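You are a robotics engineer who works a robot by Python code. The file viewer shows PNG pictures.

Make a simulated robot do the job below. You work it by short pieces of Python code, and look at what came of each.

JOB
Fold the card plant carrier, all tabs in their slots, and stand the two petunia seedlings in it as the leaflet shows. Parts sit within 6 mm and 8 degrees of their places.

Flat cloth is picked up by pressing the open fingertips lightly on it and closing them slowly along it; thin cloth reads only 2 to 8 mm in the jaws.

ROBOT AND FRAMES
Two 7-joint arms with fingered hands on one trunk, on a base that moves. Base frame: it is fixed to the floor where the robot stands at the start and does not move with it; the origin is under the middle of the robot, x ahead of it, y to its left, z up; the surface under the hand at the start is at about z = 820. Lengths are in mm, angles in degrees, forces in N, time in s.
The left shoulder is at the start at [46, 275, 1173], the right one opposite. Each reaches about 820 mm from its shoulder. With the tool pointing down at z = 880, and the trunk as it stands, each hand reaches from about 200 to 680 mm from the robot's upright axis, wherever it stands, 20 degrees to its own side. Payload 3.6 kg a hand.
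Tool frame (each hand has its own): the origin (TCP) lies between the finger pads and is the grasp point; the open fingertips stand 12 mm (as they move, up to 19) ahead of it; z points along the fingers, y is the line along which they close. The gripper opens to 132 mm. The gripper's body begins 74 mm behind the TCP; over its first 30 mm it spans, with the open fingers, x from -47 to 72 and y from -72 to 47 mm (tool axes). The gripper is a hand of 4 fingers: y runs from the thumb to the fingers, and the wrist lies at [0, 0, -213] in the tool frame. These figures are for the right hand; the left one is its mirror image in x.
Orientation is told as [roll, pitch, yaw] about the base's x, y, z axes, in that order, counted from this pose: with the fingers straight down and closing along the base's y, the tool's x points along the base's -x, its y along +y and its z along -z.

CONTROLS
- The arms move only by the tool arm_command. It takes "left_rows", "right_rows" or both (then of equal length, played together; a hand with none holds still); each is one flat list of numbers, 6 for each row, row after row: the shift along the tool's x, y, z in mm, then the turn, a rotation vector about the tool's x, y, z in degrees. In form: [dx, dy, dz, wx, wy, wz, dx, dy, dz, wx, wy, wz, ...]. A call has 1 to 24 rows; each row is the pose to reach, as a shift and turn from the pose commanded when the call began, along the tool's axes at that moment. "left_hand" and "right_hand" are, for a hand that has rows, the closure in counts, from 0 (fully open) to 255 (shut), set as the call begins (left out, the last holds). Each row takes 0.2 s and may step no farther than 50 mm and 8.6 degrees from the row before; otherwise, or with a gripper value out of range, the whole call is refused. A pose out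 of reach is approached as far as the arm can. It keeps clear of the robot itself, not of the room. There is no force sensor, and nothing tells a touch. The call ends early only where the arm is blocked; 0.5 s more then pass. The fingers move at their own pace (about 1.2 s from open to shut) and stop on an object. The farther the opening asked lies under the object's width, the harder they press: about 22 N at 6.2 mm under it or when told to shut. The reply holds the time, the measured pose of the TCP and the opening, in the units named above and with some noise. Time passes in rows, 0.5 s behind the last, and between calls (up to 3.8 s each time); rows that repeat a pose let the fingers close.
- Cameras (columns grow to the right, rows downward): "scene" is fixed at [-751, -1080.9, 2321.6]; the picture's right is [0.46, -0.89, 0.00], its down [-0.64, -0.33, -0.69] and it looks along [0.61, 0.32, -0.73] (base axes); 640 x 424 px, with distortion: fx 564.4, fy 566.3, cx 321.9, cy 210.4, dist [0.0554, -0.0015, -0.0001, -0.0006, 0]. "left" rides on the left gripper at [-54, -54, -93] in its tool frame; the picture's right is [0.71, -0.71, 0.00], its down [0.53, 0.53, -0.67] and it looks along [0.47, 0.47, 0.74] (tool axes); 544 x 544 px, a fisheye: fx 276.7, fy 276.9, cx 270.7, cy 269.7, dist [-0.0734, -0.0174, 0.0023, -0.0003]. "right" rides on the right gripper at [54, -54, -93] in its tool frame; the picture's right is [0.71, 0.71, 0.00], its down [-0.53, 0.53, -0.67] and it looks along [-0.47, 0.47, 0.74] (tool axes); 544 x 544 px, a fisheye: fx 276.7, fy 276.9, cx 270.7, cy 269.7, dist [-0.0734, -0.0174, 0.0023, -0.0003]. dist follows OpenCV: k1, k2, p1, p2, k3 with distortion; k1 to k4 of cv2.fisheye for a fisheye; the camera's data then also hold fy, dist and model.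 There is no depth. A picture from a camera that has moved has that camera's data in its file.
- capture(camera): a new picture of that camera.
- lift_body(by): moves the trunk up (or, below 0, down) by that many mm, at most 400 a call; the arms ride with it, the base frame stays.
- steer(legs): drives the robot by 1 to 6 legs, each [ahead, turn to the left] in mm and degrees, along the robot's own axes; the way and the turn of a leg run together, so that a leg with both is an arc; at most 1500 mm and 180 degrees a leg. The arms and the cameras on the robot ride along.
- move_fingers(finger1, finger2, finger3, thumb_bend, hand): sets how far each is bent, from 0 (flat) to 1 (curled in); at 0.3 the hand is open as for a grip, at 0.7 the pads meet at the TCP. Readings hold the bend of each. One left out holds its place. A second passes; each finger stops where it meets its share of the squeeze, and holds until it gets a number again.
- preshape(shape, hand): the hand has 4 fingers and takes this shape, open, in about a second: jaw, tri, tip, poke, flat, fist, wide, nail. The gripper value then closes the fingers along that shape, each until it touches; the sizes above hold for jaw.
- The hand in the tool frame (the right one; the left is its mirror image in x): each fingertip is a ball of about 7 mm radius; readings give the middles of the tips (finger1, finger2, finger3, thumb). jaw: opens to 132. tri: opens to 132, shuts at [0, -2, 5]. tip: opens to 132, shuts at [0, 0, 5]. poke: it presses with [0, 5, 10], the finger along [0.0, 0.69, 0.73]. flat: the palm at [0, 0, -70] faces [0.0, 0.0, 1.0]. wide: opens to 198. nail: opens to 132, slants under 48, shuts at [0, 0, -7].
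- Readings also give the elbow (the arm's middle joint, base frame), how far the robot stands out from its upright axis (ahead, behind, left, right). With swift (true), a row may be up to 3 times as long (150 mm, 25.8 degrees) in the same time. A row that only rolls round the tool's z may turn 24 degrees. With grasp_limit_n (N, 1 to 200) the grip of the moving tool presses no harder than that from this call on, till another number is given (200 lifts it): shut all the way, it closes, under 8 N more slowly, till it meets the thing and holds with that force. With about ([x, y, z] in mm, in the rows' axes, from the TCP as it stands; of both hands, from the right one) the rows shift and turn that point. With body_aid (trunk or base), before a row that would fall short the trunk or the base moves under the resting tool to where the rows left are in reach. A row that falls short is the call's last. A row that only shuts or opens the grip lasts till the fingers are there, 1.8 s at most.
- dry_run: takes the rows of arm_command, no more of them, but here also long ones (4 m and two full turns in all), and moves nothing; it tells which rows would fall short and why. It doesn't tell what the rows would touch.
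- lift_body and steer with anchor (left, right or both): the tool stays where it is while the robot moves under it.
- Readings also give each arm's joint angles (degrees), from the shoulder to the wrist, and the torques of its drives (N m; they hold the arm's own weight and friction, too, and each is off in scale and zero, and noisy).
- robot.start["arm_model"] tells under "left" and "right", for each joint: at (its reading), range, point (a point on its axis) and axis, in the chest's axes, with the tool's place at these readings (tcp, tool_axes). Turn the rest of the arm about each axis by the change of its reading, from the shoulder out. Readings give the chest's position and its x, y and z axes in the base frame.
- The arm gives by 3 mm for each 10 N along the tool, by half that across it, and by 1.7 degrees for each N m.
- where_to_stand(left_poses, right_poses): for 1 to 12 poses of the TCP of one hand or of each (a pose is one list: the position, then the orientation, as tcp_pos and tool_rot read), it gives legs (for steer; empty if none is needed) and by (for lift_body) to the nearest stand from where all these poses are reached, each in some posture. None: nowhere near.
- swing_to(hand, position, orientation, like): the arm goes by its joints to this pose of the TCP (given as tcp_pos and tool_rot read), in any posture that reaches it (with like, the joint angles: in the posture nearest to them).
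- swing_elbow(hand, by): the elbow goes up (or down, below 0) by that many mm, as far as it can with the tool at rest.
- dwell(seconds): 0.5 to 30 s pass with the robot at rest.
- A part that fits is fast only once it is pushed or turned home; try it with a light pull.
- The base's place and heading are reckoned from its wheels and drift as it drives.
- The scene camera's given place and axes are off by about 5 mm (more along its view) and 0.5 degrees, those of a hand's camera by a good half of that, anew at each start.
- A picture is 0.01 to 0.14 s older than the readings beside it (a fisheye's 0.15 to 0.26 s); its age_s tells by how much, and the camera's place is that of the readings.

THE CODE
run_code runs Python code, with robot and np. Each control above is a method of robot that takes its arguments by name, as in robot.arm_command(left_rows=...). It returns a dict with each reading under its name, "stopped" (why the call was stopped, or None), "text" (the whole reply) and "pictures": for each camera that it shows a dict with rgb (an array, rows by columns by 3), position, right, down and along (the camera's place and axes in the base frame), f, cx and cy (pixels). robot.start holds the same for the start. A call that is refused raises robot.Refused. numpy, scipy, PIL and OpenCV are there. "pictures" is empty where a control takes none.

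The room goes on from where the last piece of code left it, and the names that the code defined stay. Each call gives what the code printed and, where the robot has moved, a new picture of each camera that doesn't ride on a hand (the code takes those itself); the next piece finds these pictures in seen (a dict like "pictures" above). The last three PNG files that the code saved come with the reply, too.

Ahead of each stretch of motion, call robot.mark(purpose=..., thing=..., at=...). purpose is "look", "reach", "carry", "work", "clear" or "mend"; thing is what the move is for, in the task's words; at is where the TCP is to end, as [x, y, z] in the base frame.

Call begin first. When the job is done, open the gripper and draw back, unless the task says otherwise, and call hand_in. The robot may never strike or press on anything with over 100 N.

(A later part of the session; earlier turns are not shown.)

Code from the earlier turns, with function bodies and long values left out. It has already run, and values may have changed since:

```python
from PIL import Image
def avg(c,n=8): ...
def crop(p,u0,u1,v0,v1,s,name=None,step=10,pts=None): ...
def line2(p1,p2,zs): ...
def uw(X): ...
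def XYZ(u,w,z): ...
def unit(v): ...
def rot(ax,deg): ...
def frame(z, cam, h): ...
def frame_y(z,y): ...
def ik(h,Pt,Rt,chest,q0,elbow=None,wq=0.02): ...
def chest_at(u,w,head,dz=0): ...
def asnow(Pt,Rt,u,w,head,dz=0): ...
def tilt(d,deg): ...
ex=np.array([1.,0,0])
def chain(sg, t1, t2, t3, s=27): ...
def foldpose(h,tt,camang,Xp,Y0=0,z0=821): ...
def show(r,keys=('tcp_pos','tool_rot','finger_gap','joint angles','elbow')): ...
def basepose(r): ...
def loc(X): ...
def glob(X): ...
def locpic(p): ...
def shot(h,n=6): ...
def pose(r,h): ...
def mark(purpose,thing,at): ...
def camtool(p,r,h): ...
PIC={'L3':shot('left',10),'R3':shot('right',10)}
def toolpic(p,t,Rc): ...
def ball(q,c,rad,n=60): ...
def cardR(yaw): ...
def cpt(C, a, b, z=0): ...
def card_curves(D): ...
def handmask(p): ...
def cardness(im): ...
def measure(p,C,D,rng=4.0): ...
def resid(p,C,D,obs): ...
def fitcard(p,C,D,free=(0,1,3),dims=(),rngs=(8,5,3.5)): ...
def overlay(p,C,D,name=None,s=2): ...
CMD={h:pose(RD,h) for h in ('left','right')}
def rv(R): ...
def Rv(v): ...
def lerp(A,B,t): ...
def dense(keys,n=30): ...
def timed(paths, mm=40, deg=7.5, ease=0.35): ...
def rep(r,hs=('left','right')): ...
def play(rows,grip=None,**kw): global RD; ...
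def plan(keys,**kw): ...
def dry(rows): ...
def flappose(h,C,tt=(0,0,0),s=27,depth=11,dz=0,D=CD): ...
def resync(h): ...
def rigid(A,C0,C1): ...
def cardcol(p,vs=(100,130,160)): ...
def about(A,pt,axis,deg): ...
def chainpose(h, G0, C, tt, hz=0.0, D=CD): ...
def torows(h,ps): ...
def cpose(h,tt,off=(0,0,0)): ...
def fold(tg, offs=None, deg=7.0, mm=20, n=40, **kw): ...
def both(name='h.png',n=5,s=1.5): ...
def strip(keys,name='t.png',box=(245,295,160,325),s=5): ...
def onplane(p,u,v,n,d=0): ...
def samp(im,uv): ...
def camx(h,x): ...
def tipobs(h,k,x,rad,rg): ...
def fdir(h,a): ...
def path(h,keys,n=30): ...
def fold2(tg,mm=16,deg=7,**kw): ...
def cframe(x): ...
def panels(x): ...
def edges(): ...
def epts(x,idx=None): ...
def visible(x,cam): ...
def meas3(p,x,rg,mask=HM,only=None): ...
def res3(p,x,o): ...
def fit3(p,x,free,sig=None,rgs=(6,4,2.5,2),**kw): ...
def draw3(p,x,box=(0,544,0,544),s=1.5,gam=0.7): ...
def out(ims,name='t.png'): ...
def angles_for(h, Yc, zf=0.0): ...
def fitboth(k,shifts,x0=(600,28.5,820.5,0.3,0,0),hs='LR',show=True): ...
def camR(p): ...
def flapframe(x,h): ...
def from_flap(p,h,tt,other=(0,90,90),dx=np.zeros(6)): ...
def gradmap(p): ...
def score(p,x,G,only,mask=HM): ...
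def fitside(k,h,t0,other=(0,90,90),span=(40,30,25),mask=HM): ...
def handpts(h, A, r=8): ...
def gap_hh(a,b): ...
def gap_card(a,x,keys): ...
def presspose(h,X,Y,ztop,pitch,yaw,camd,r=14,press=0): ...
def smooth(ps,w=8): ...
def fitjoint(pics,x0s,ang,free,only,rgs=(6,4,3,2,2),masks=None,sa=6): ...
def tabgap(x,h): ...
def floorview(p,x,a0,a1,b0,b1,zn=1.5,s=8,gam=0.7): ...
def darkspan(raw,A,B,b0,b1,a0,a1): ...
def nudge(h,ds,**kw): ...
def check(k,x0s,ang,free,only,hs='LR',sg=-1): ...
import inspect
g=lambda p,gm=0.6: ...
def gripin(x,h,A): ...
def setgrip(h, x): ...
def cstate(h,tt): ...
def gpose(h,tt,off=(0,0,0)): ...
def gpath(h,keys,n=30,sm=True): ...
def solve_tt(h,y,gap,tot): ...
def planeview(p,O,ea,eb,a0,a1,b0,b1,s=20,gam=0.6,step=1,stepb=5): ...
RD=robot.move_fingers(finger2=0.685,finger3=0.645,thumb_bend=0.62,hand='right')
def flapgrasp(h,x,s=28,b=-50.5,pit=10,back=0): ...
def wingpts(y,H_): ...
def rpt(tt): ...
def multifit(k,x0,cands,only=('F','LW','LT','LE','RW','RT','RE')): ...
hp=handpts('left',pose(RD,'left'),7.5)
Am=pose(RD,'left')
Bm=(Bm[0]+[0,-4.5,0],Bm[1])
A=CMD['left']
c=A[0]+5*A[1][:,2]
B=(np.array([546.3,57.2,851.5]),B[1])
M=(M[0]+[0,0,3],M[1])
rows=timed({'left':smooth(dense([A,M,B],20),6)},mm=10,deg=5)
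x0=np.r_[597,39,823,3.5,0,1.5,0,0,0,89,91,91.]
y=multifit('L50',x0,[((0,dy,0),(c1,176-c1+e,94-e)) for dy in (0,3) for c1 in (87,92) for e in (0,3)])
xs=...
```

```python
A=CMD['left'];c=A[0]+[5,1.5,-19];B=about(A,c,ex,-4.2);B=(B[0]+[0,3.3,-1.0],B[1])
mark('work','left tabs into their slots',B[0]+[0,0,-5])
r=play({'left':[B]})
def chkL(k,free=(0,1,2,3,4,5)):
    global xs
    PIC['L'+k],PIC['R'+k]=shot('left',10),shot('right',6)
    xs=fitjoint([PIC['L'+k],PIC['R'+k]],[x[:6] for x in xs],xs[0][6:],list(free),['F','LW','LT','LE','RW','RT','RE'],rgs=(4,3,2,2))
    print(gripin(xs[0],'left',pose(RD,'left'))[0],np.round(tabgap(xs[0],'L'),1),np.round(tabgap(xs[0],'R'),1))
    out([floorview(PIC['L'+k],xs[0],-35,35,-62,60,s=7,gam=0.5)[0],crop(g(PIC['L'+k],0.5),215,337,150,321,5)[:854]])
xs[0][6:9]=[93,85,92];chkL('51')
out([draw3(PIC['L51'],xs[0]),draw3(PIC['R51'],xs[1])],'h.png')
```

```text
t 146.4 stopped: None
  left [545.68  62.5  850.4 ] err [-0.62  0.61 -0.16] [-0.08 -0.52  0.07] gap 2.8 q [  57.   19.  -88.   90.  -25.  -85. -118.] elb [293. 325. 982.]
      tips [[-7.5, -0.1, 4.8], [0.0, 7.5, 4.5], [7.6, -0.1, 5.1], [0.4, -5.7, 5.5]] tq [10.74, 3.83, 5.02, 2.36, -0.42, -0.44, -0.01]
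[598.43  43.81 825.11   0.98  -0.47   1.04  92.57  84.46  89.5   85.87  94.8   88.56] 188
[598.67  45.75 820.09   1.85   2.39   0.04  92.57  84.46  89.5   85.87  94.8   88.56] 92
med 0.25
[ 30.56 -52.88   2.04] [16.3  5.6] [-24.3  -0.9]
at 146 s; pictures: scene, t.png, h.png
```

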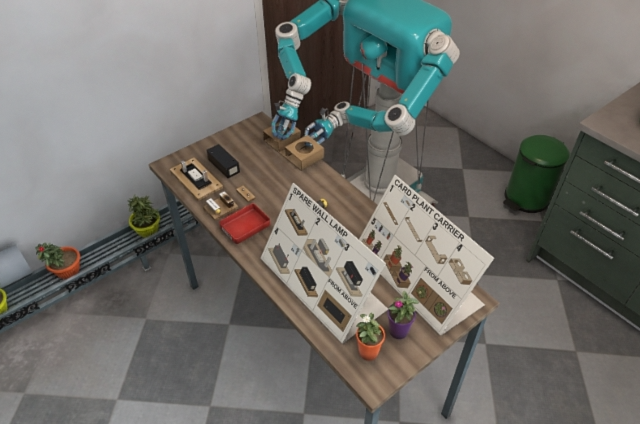

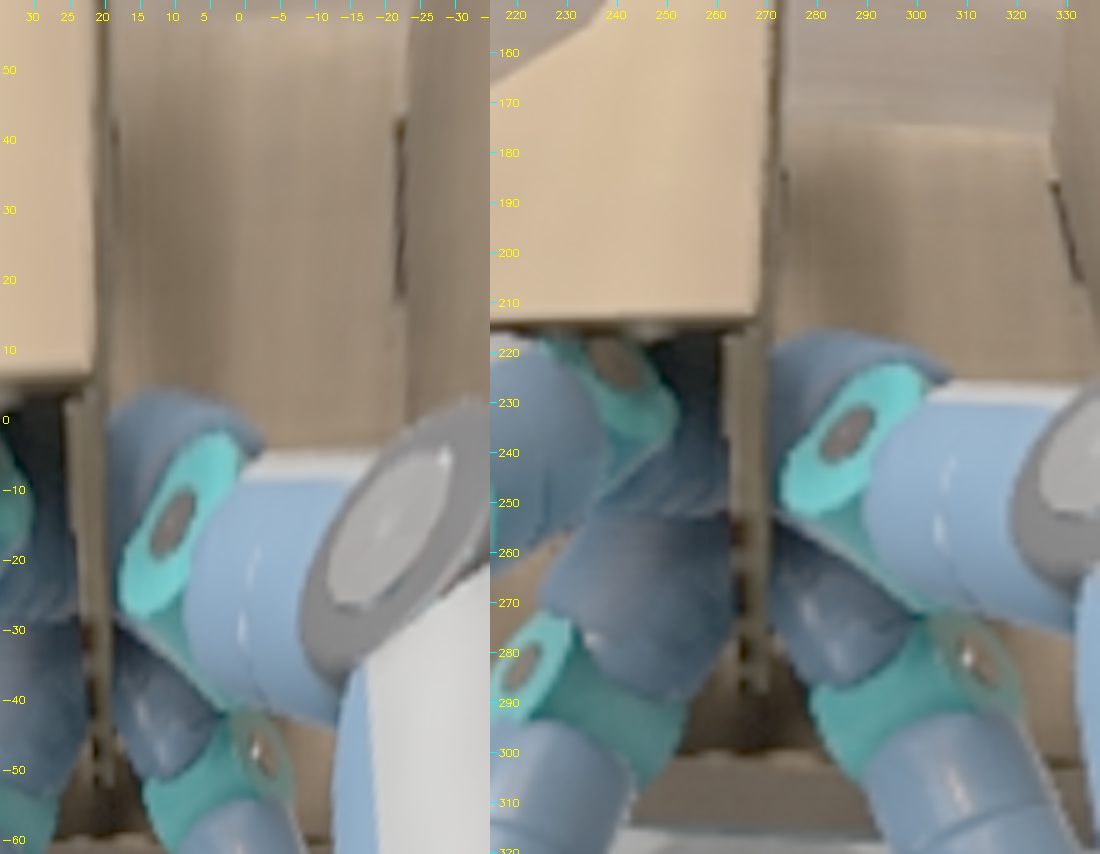

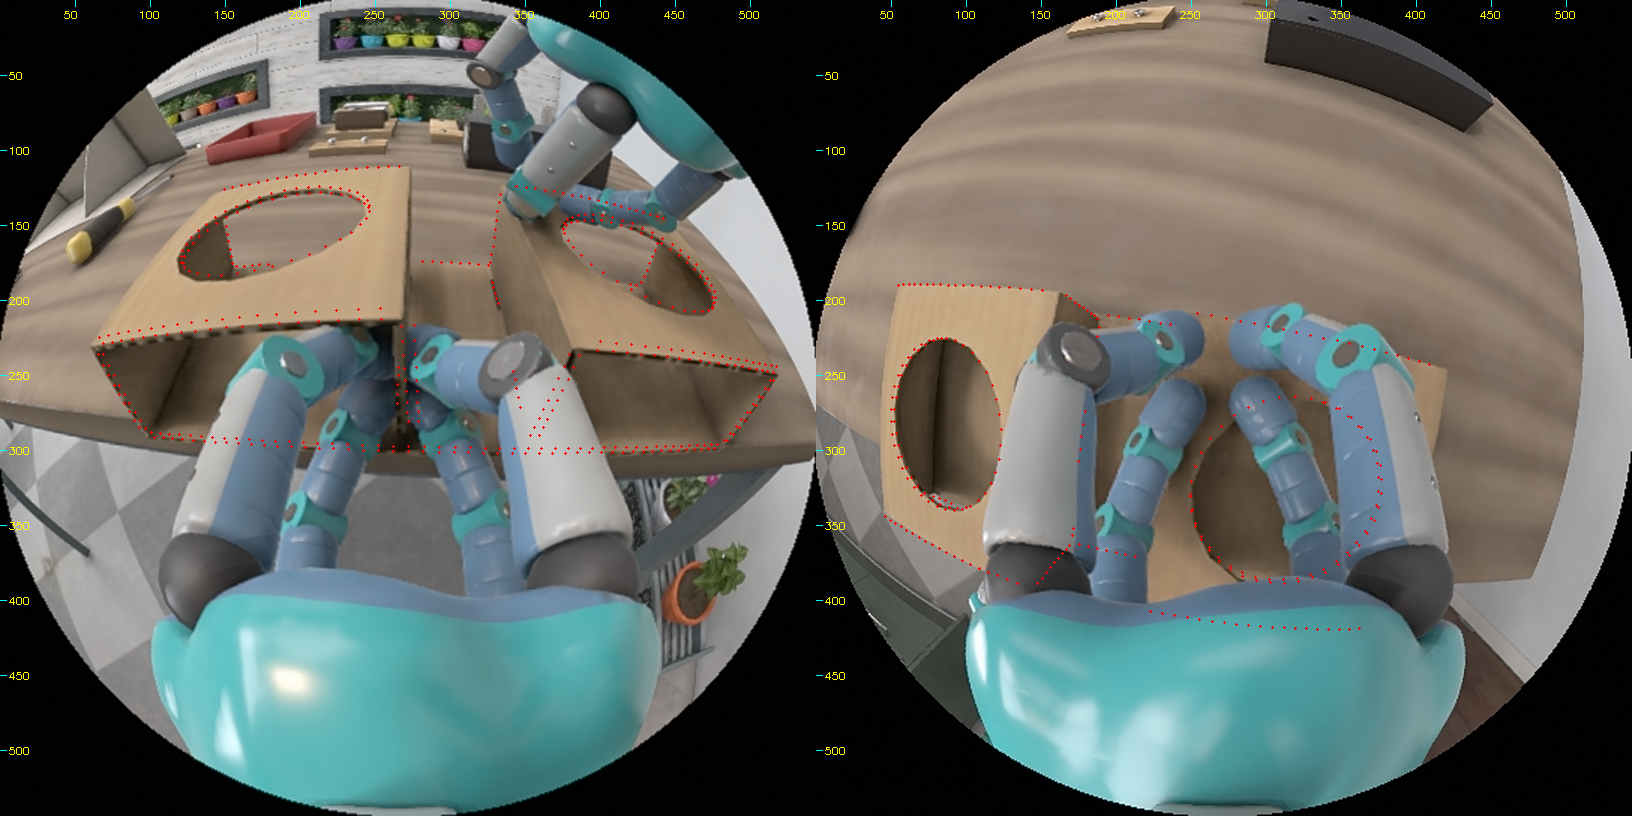

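```python
A=CMD['left'];r=play({'left':[(A[0]+[0,0.3,-dz],A[1]) for dz in (2.5,5,7)]})
xs[0][6:9]=[91,88,91];chkL('52')
out([draw3(PIC['L52'],xs[0]),draw3(PIC['R52'],xs[1])],'h.png')
```

```text
t 147.5 stopped: None
  left [545.83  61.57 844.  ] err [-0.47 -0.63  0.44] [ 0.21 -0.63  0.1 ] gap 2.8 q [  57.   19.  -88.   89.  -26.  -84. -118.] elb [291. 320. 981.]
      tips [[-7.5, -0.1, 4.8], [0.0, 7.5, 4.5], [7.6, -0.1, 5.1], [0.4, -5.7, 5.5]] tq [9.6, 2.35, 3.61, 2.17, 0.33, -0.16, -0.02]
[599.65  42.84 824.62   0.71  -0.42   0.99  90.4   89.49  89.45  86.18  94.57  88.71] 200
[599.49  42.96 823.44   1.45   0.11  -1.52  90.4   89.49  89.45  86.18  94.57  88.71] 92
med 0.24
[ 31.62 -53.91  -1.34] [20.4  0.6] [-24.2  -1. ]
at 147 s; pictures: scene, t.png, h.png
```

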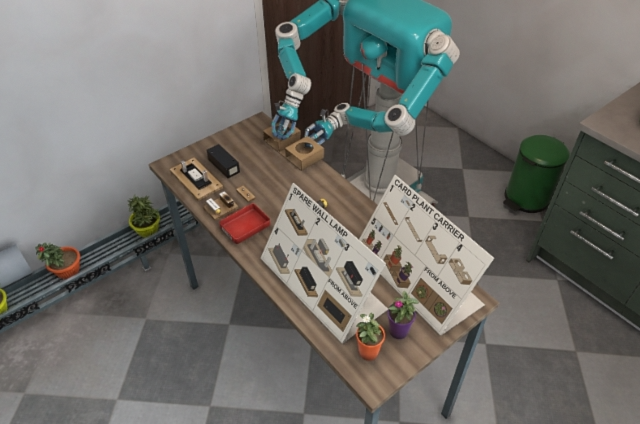

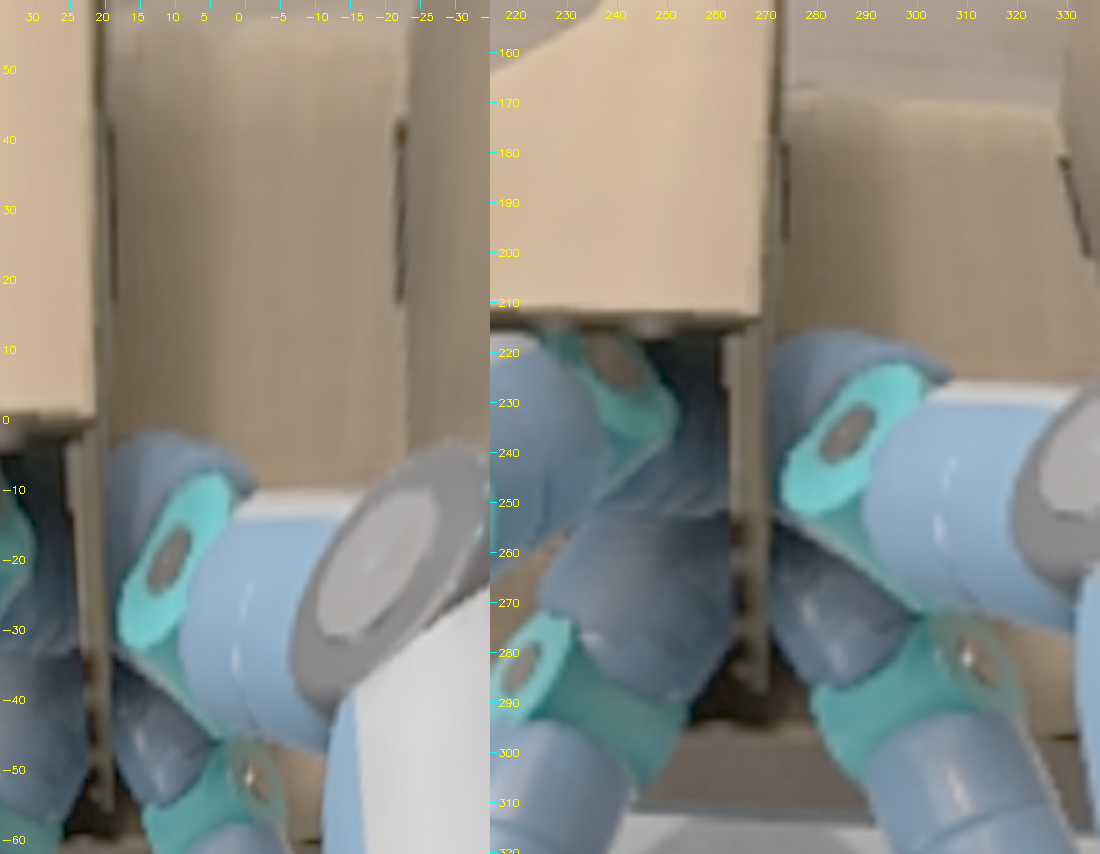

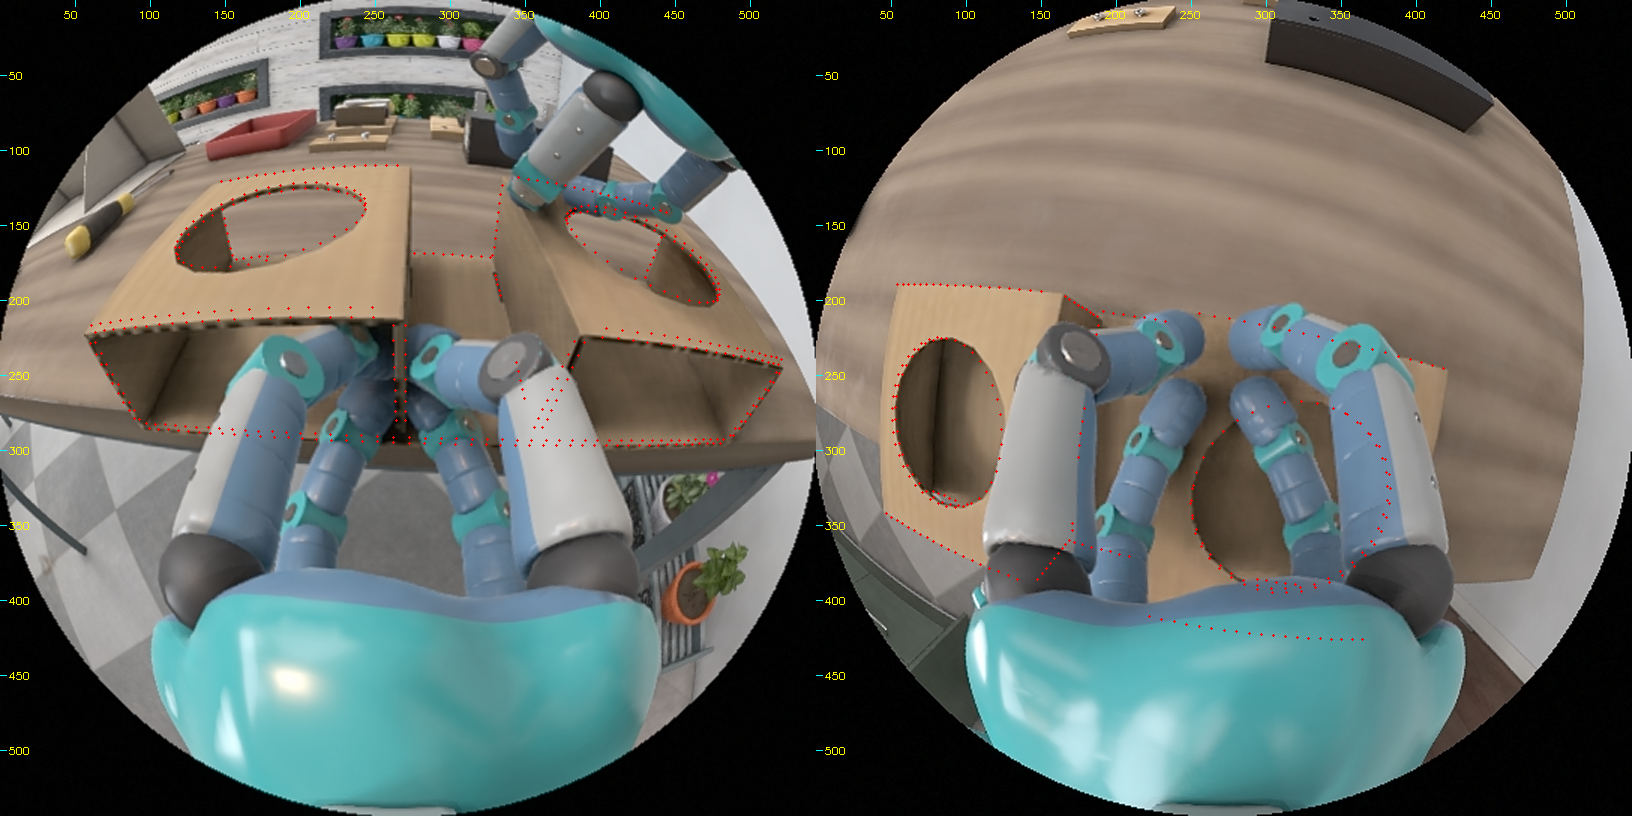

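```python
A=CMD['left'];print(A[1].round(2));r=play({'left':[(A[0]+[0,0,-dz],A[1]) for dz in (3,5.5,5.5)]})
chkL('53')
out([crop(g(PIC[k],0.6),50,300,190,320,3.5) for k in ('L52','L53')],'h.png')
```

```text
[[-0.1  -0.15  0.98]
 [-0.73  0.68  0.03]
 [-0.68 -0.71 -0.18]]
t 148.6 stopped: None
  left [546.22  62.11 843.5 ] err [-0.08 -0.08  5.44] [ 0.38 -0.87  0.19] gap 2.8 q [  56.   19.  -88.   89.  -26.  -84. -118.] elb [290. 320. 979.]
      tips [[-7.5, -0.1, 4.8], [0.0, 7.5, 4.5], [7.6, -0.1, 5.1], [0.4, -5.7, 5.5]] tq [5.72, 2.58, 1.34, 1.6, 1.94, 0.59, 0.16]
[598.26  43.03 825.21   0.74  -0.38   0.92  90.34  90.08  88.61  86.27  94.32  89.22] 204
[599.19  44.17 824.38   1.46  -0.04  -0.85  90.34  90.08  88.61  86.27  94.32  89.22] 93
med 0.24
[ 31.7  -52.08  -0.84] [20.2 -0.3] [-24.4  -0.7]
at 149 s; pictures: scene, t.png, h.png
```

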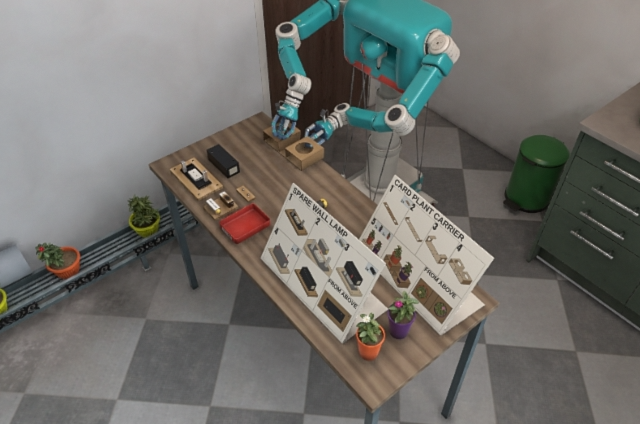

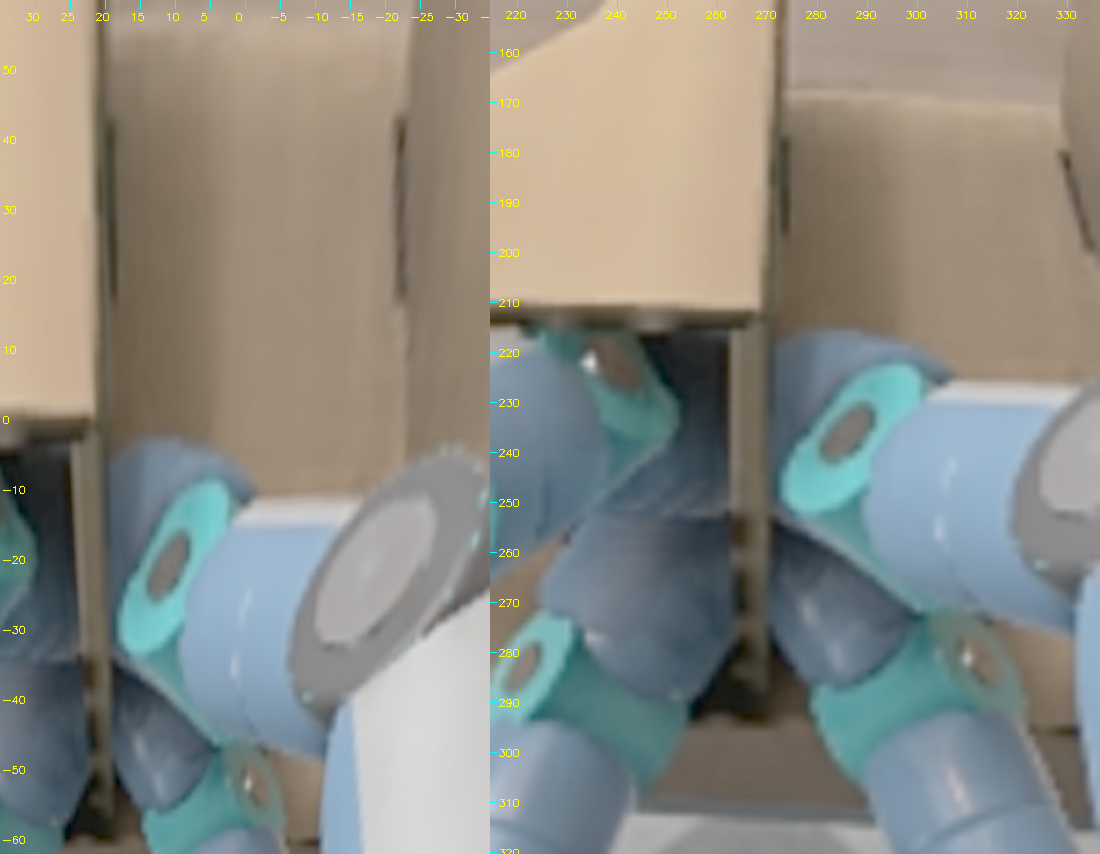

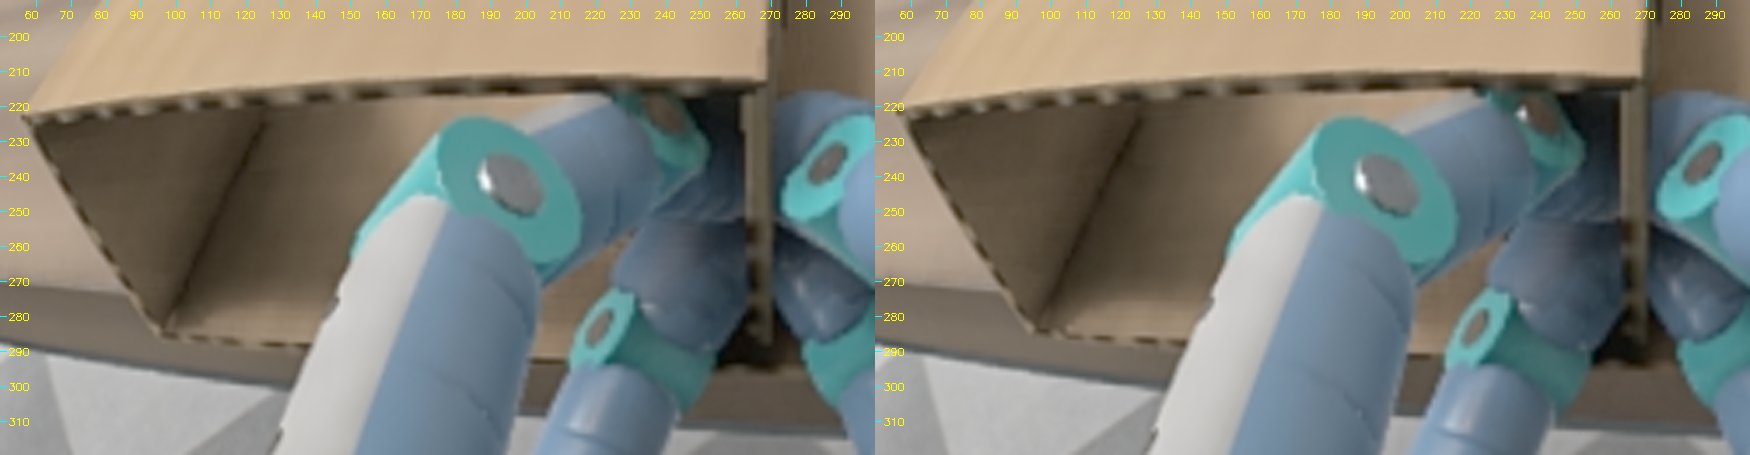

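```python
A=CMD['left'];mark('clear','left end flap',A[0]+[-30,0,6])
r=play({'left':[(A[0]+[0,0,5.8],A[1])]})
RD=robot.move_fingers(finger2=0.675,finger3=0.652,thumb_bend=0.62,hand='left');rep(RD,['left']);print(RD['left_bend'])
chkL('54')
out([draw3(PIC['L54'],xs[0]),draw3(PIC['R54'],xs[1])],'h.png')
```

```text
t 149.3 stopped: None
  left [546.27  62.25 843.8 ] err [-0.03  0.05 -0.06] [ 0.33 -0.42  0.1 ] gap 2.8 q [  57.   19.  -88.   89.  -26.  -84. -118.] elb [291. 324. 979.]
      tips [[-7.5, -0.1, 4.8], [0.0, 7.5, 4.5], [7.6, -0.1, 5.1], [0.4, -5.7, 5.5]] tq [9.93, 3.39, 4.4, 2.21, -0.16, -0.42, 0.06]
t 150.2 stopped: None
  left [545.65  63.85 844.4 ] err [-0.65  1.65  0.54] [-0.15 -0.21  0.14] gap 5.9 q [  56.   19.  -88.   90.  -26.  -84. -118.] elb [289. 321. 982.]
      tips [[-7.4, -0.3, 6.6], [0.0, 12.6, 1.4], [12.2, -0.4, 1.5], [-0.5, -19.7, 3.5]] tq [10.0, 2.94, 3.86, 2.03, 0.22, 0.21, -0.08]
[0.69, 0.68, 0.68, 0.61]
[598.08  42.19 825.2    0.85  -0.27   1.16  89.71  90.53  89.11  86.48  94.05  89.16] 213
[599.15  44.14 824.36   1.43  -0.01  -0.59  89.71  90.53  89.11  86.48  94.05  89.16] 95
med 0.24
[ 31.32 -52.48   1.15] [21. -0.] [-24.1  -0.6]
at 150 s; pictures: scene, t.png, h.png
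```

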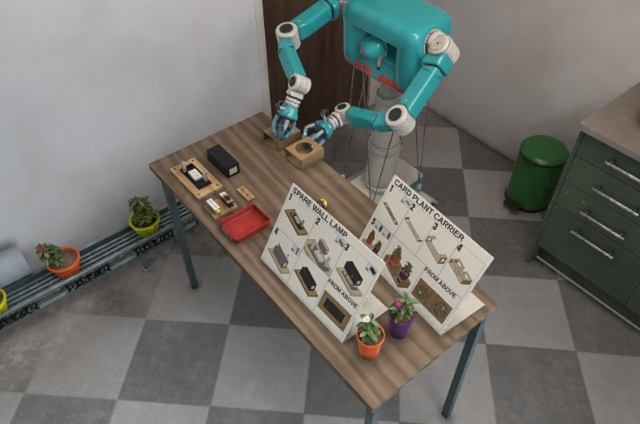

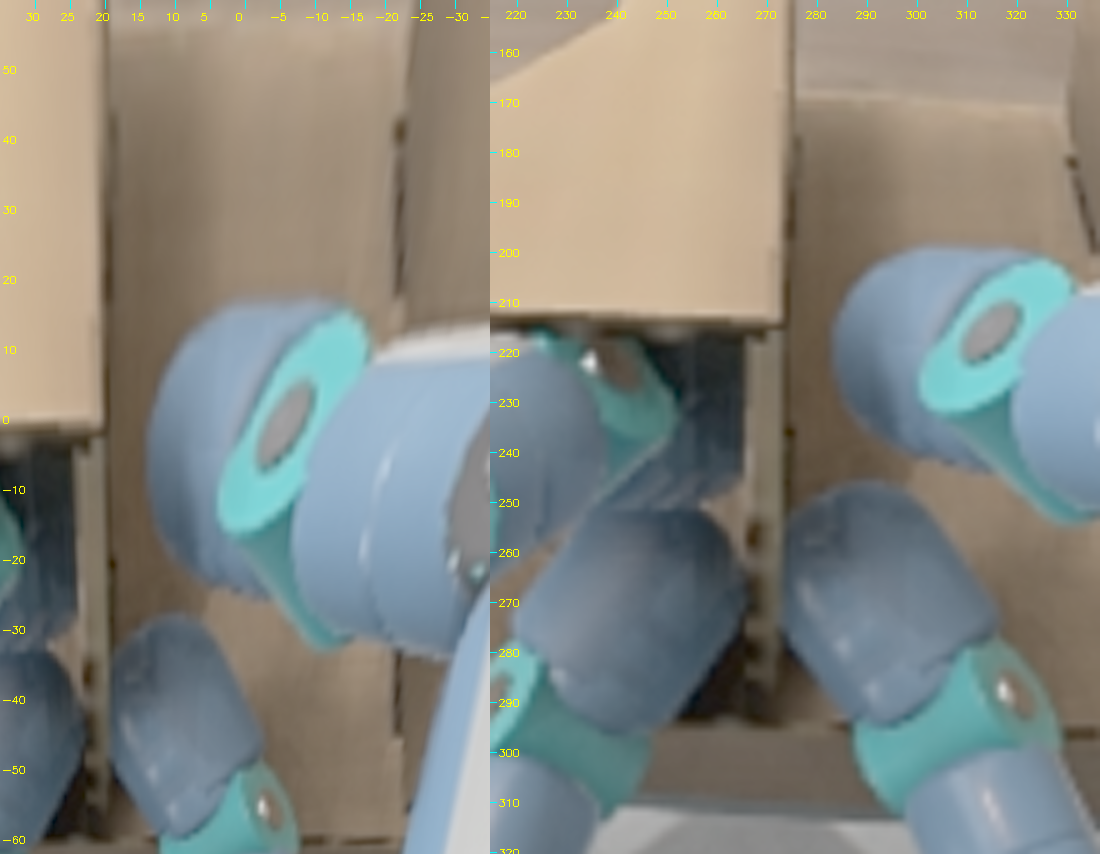

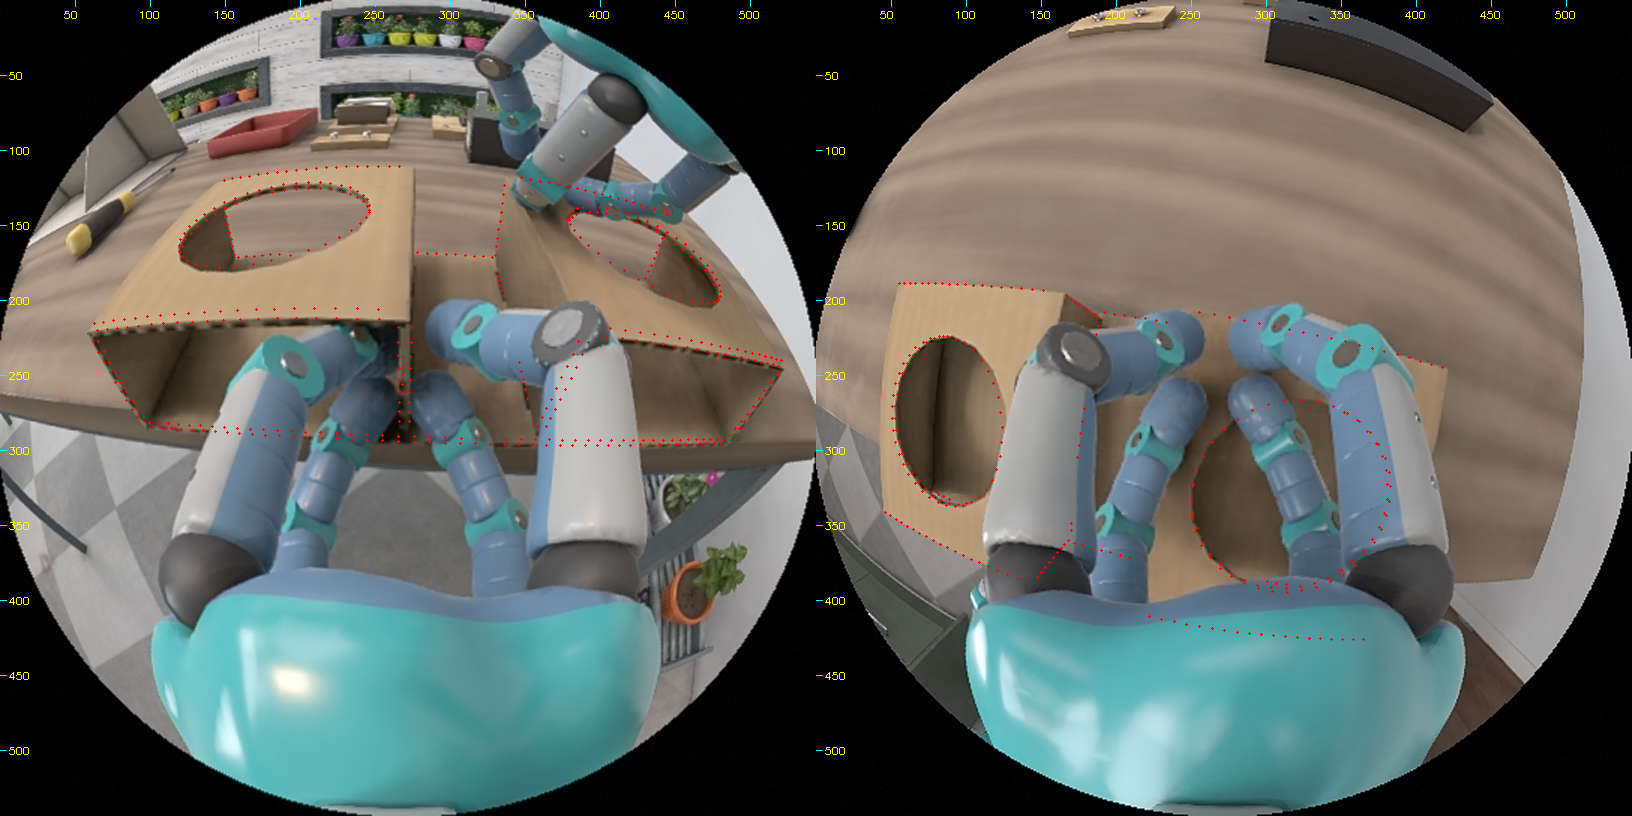

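```python
A=CMD['left'];B=CMD['right']
L_=[(A[0]+d,A[1]) for d in np.array([(-4,0.5,0),(-12,0.5,0),(-26,0,2),(-42,-2,8),(-54,-4,16),(-60,-5,22)],float)]
R_=[B,B,B]+[(B[0]+d,B[1]) for d in np.array([(0,0,8),(-4,-3,24),(-10,-8,36)],float)]
mark('clear','card plant carrier',L_[-1][0])
r=play({'left':L_,'right':R_})
PIC['L55'],PIC['R55']=shot('left',10),shot('right',8)
xs=fitjoint([PIC['L55'],PIC['R55']],[x[:6] for x in xs],xs[0][6:],[0,1,2,3,4,5],['F','LW','LT','LE','RW','RT','RE'],rgs=(5,4,3,2,2))
print(np.round(tabgap(xs[0],'L'),1),np.round(tabgap(xs[0],'R'),1))
out([draw3(PIC['L55'],xs[0]),draw3(PIC['R55'],xs[1])],'h.png')
Image.fromarray(crop(g(PIC['L55'],0.6),80,480,110,280,4.5)).save('t.png')
```

```text
t 152.4 stopped: None
  left [487.36  57.88 864.5 ] err [ 1.06  0.68 -1.36] [ 0.15 -0.25  0.04] gap 5.8 q [  56.   20.  -90.  103.  -27.  -96. -121.] elb [284. 331. 976.]
      tips [[-6.8, -0.4, 4.6], [-0.3, 11.4, 5.2], [15.6, -0.4, 5.2], [0.0, -20.4, 4.9]] tq [9.85, 1.76, 4.53, 2.83, -0.64, -0.27, -0.02]
  right [626.78  -6.69 918.8 ] err [ 1.16 -0.17 -1.23] [-0.08  0.07  0.01] gap 16.1 q [  80.   25.  -74.   77.   48.  -67. -159.] elb [ 370. -292. 1114.]
      tips [[13.5, 0.1, 5.0], [-0.1, 14.6, 6.4], [-15.0, 0.4, 5.1], [0.1, -15.0, 4.6]] tq [17.56, 2.0, 4.63, 0.71, -0.31, 0.22, 0.0]
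[598.79  42.4  824.07   0.9   -0.18   1.01  90.01  90.23  88.09  86.53  93.84  89.56] 217
[597.55  44.4  823.68   1.44  -0.27  -0.4   90.01  90.23  88.09  86.53  93.84  89.56] 96
med 0.22
[19.9 -0. ] [-24.3  -0.3]
at 152 s; pictures: scene, h.png, t.png
```

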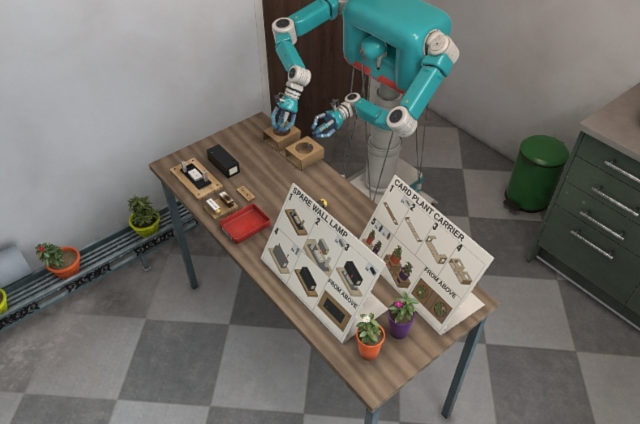

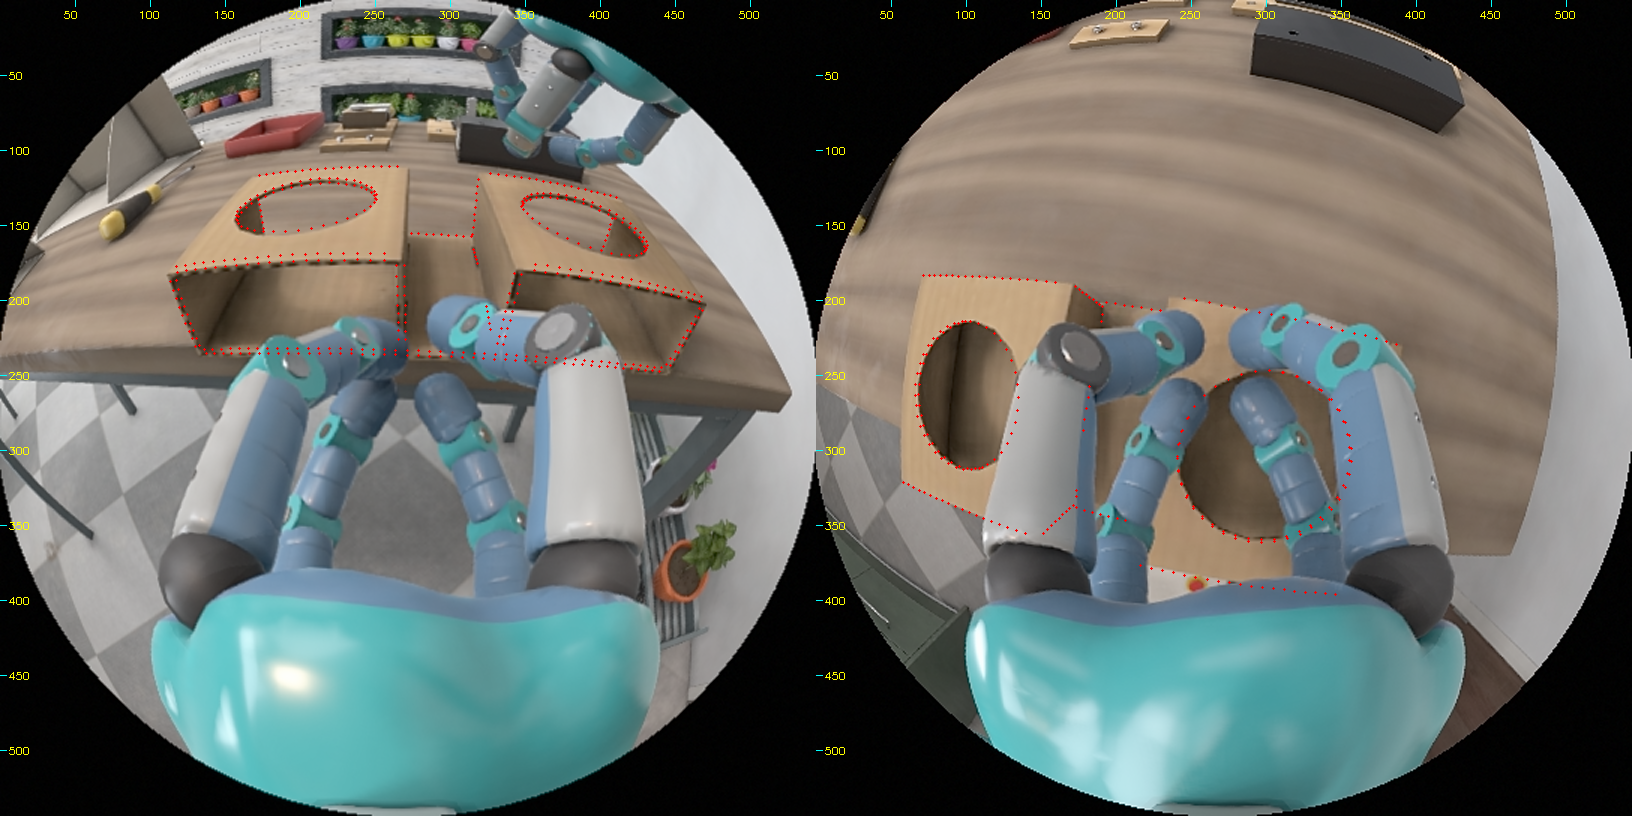

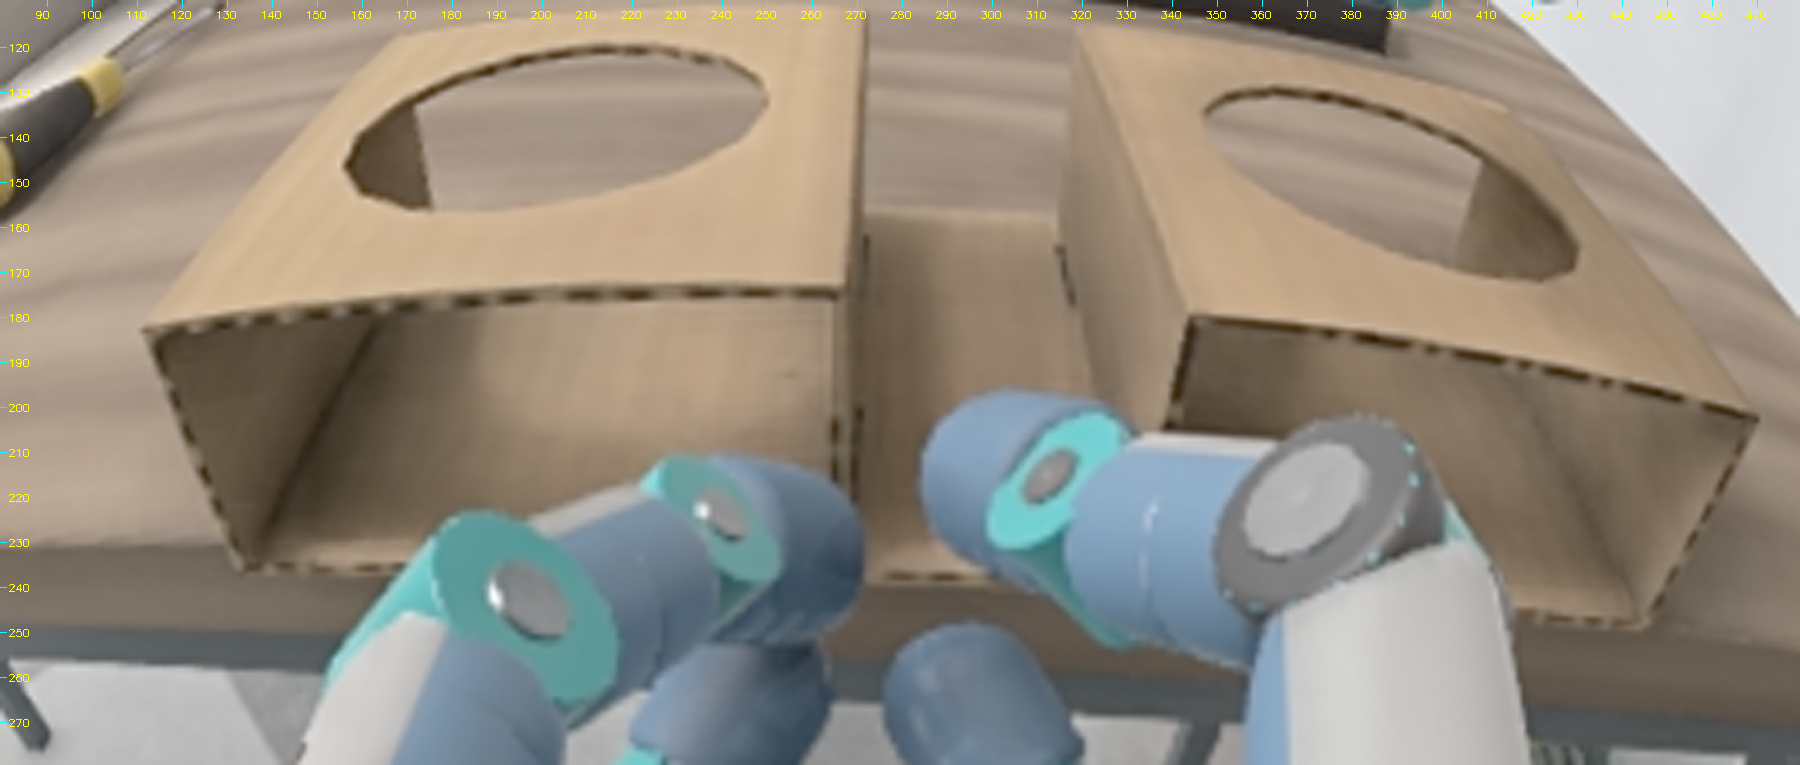

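```python
S5=avg('scene',24)
print(robot.start['stands out'],RD['stands out'],RD['robot x, y, heading'],RD['trunk travel left (down, up)'])
a=crop(S5,340,440,280,370,10);b=crop(S5,350,500,165,345,5)
out([a,b],'t.png')
XC=xs[0].copy()
Image.fromarray(crop(S5,240,440,100,230,8)).save('h.png')
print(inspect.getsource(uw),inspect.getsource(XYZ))
```

```text
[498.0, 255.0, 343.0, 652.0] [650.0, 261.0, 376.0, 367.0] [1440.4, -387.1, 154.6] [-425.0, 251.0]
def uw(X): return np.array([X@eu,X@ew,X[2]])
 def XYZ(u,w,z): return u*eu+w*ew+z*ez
at 152 s; pictures: t.png, h.png
```

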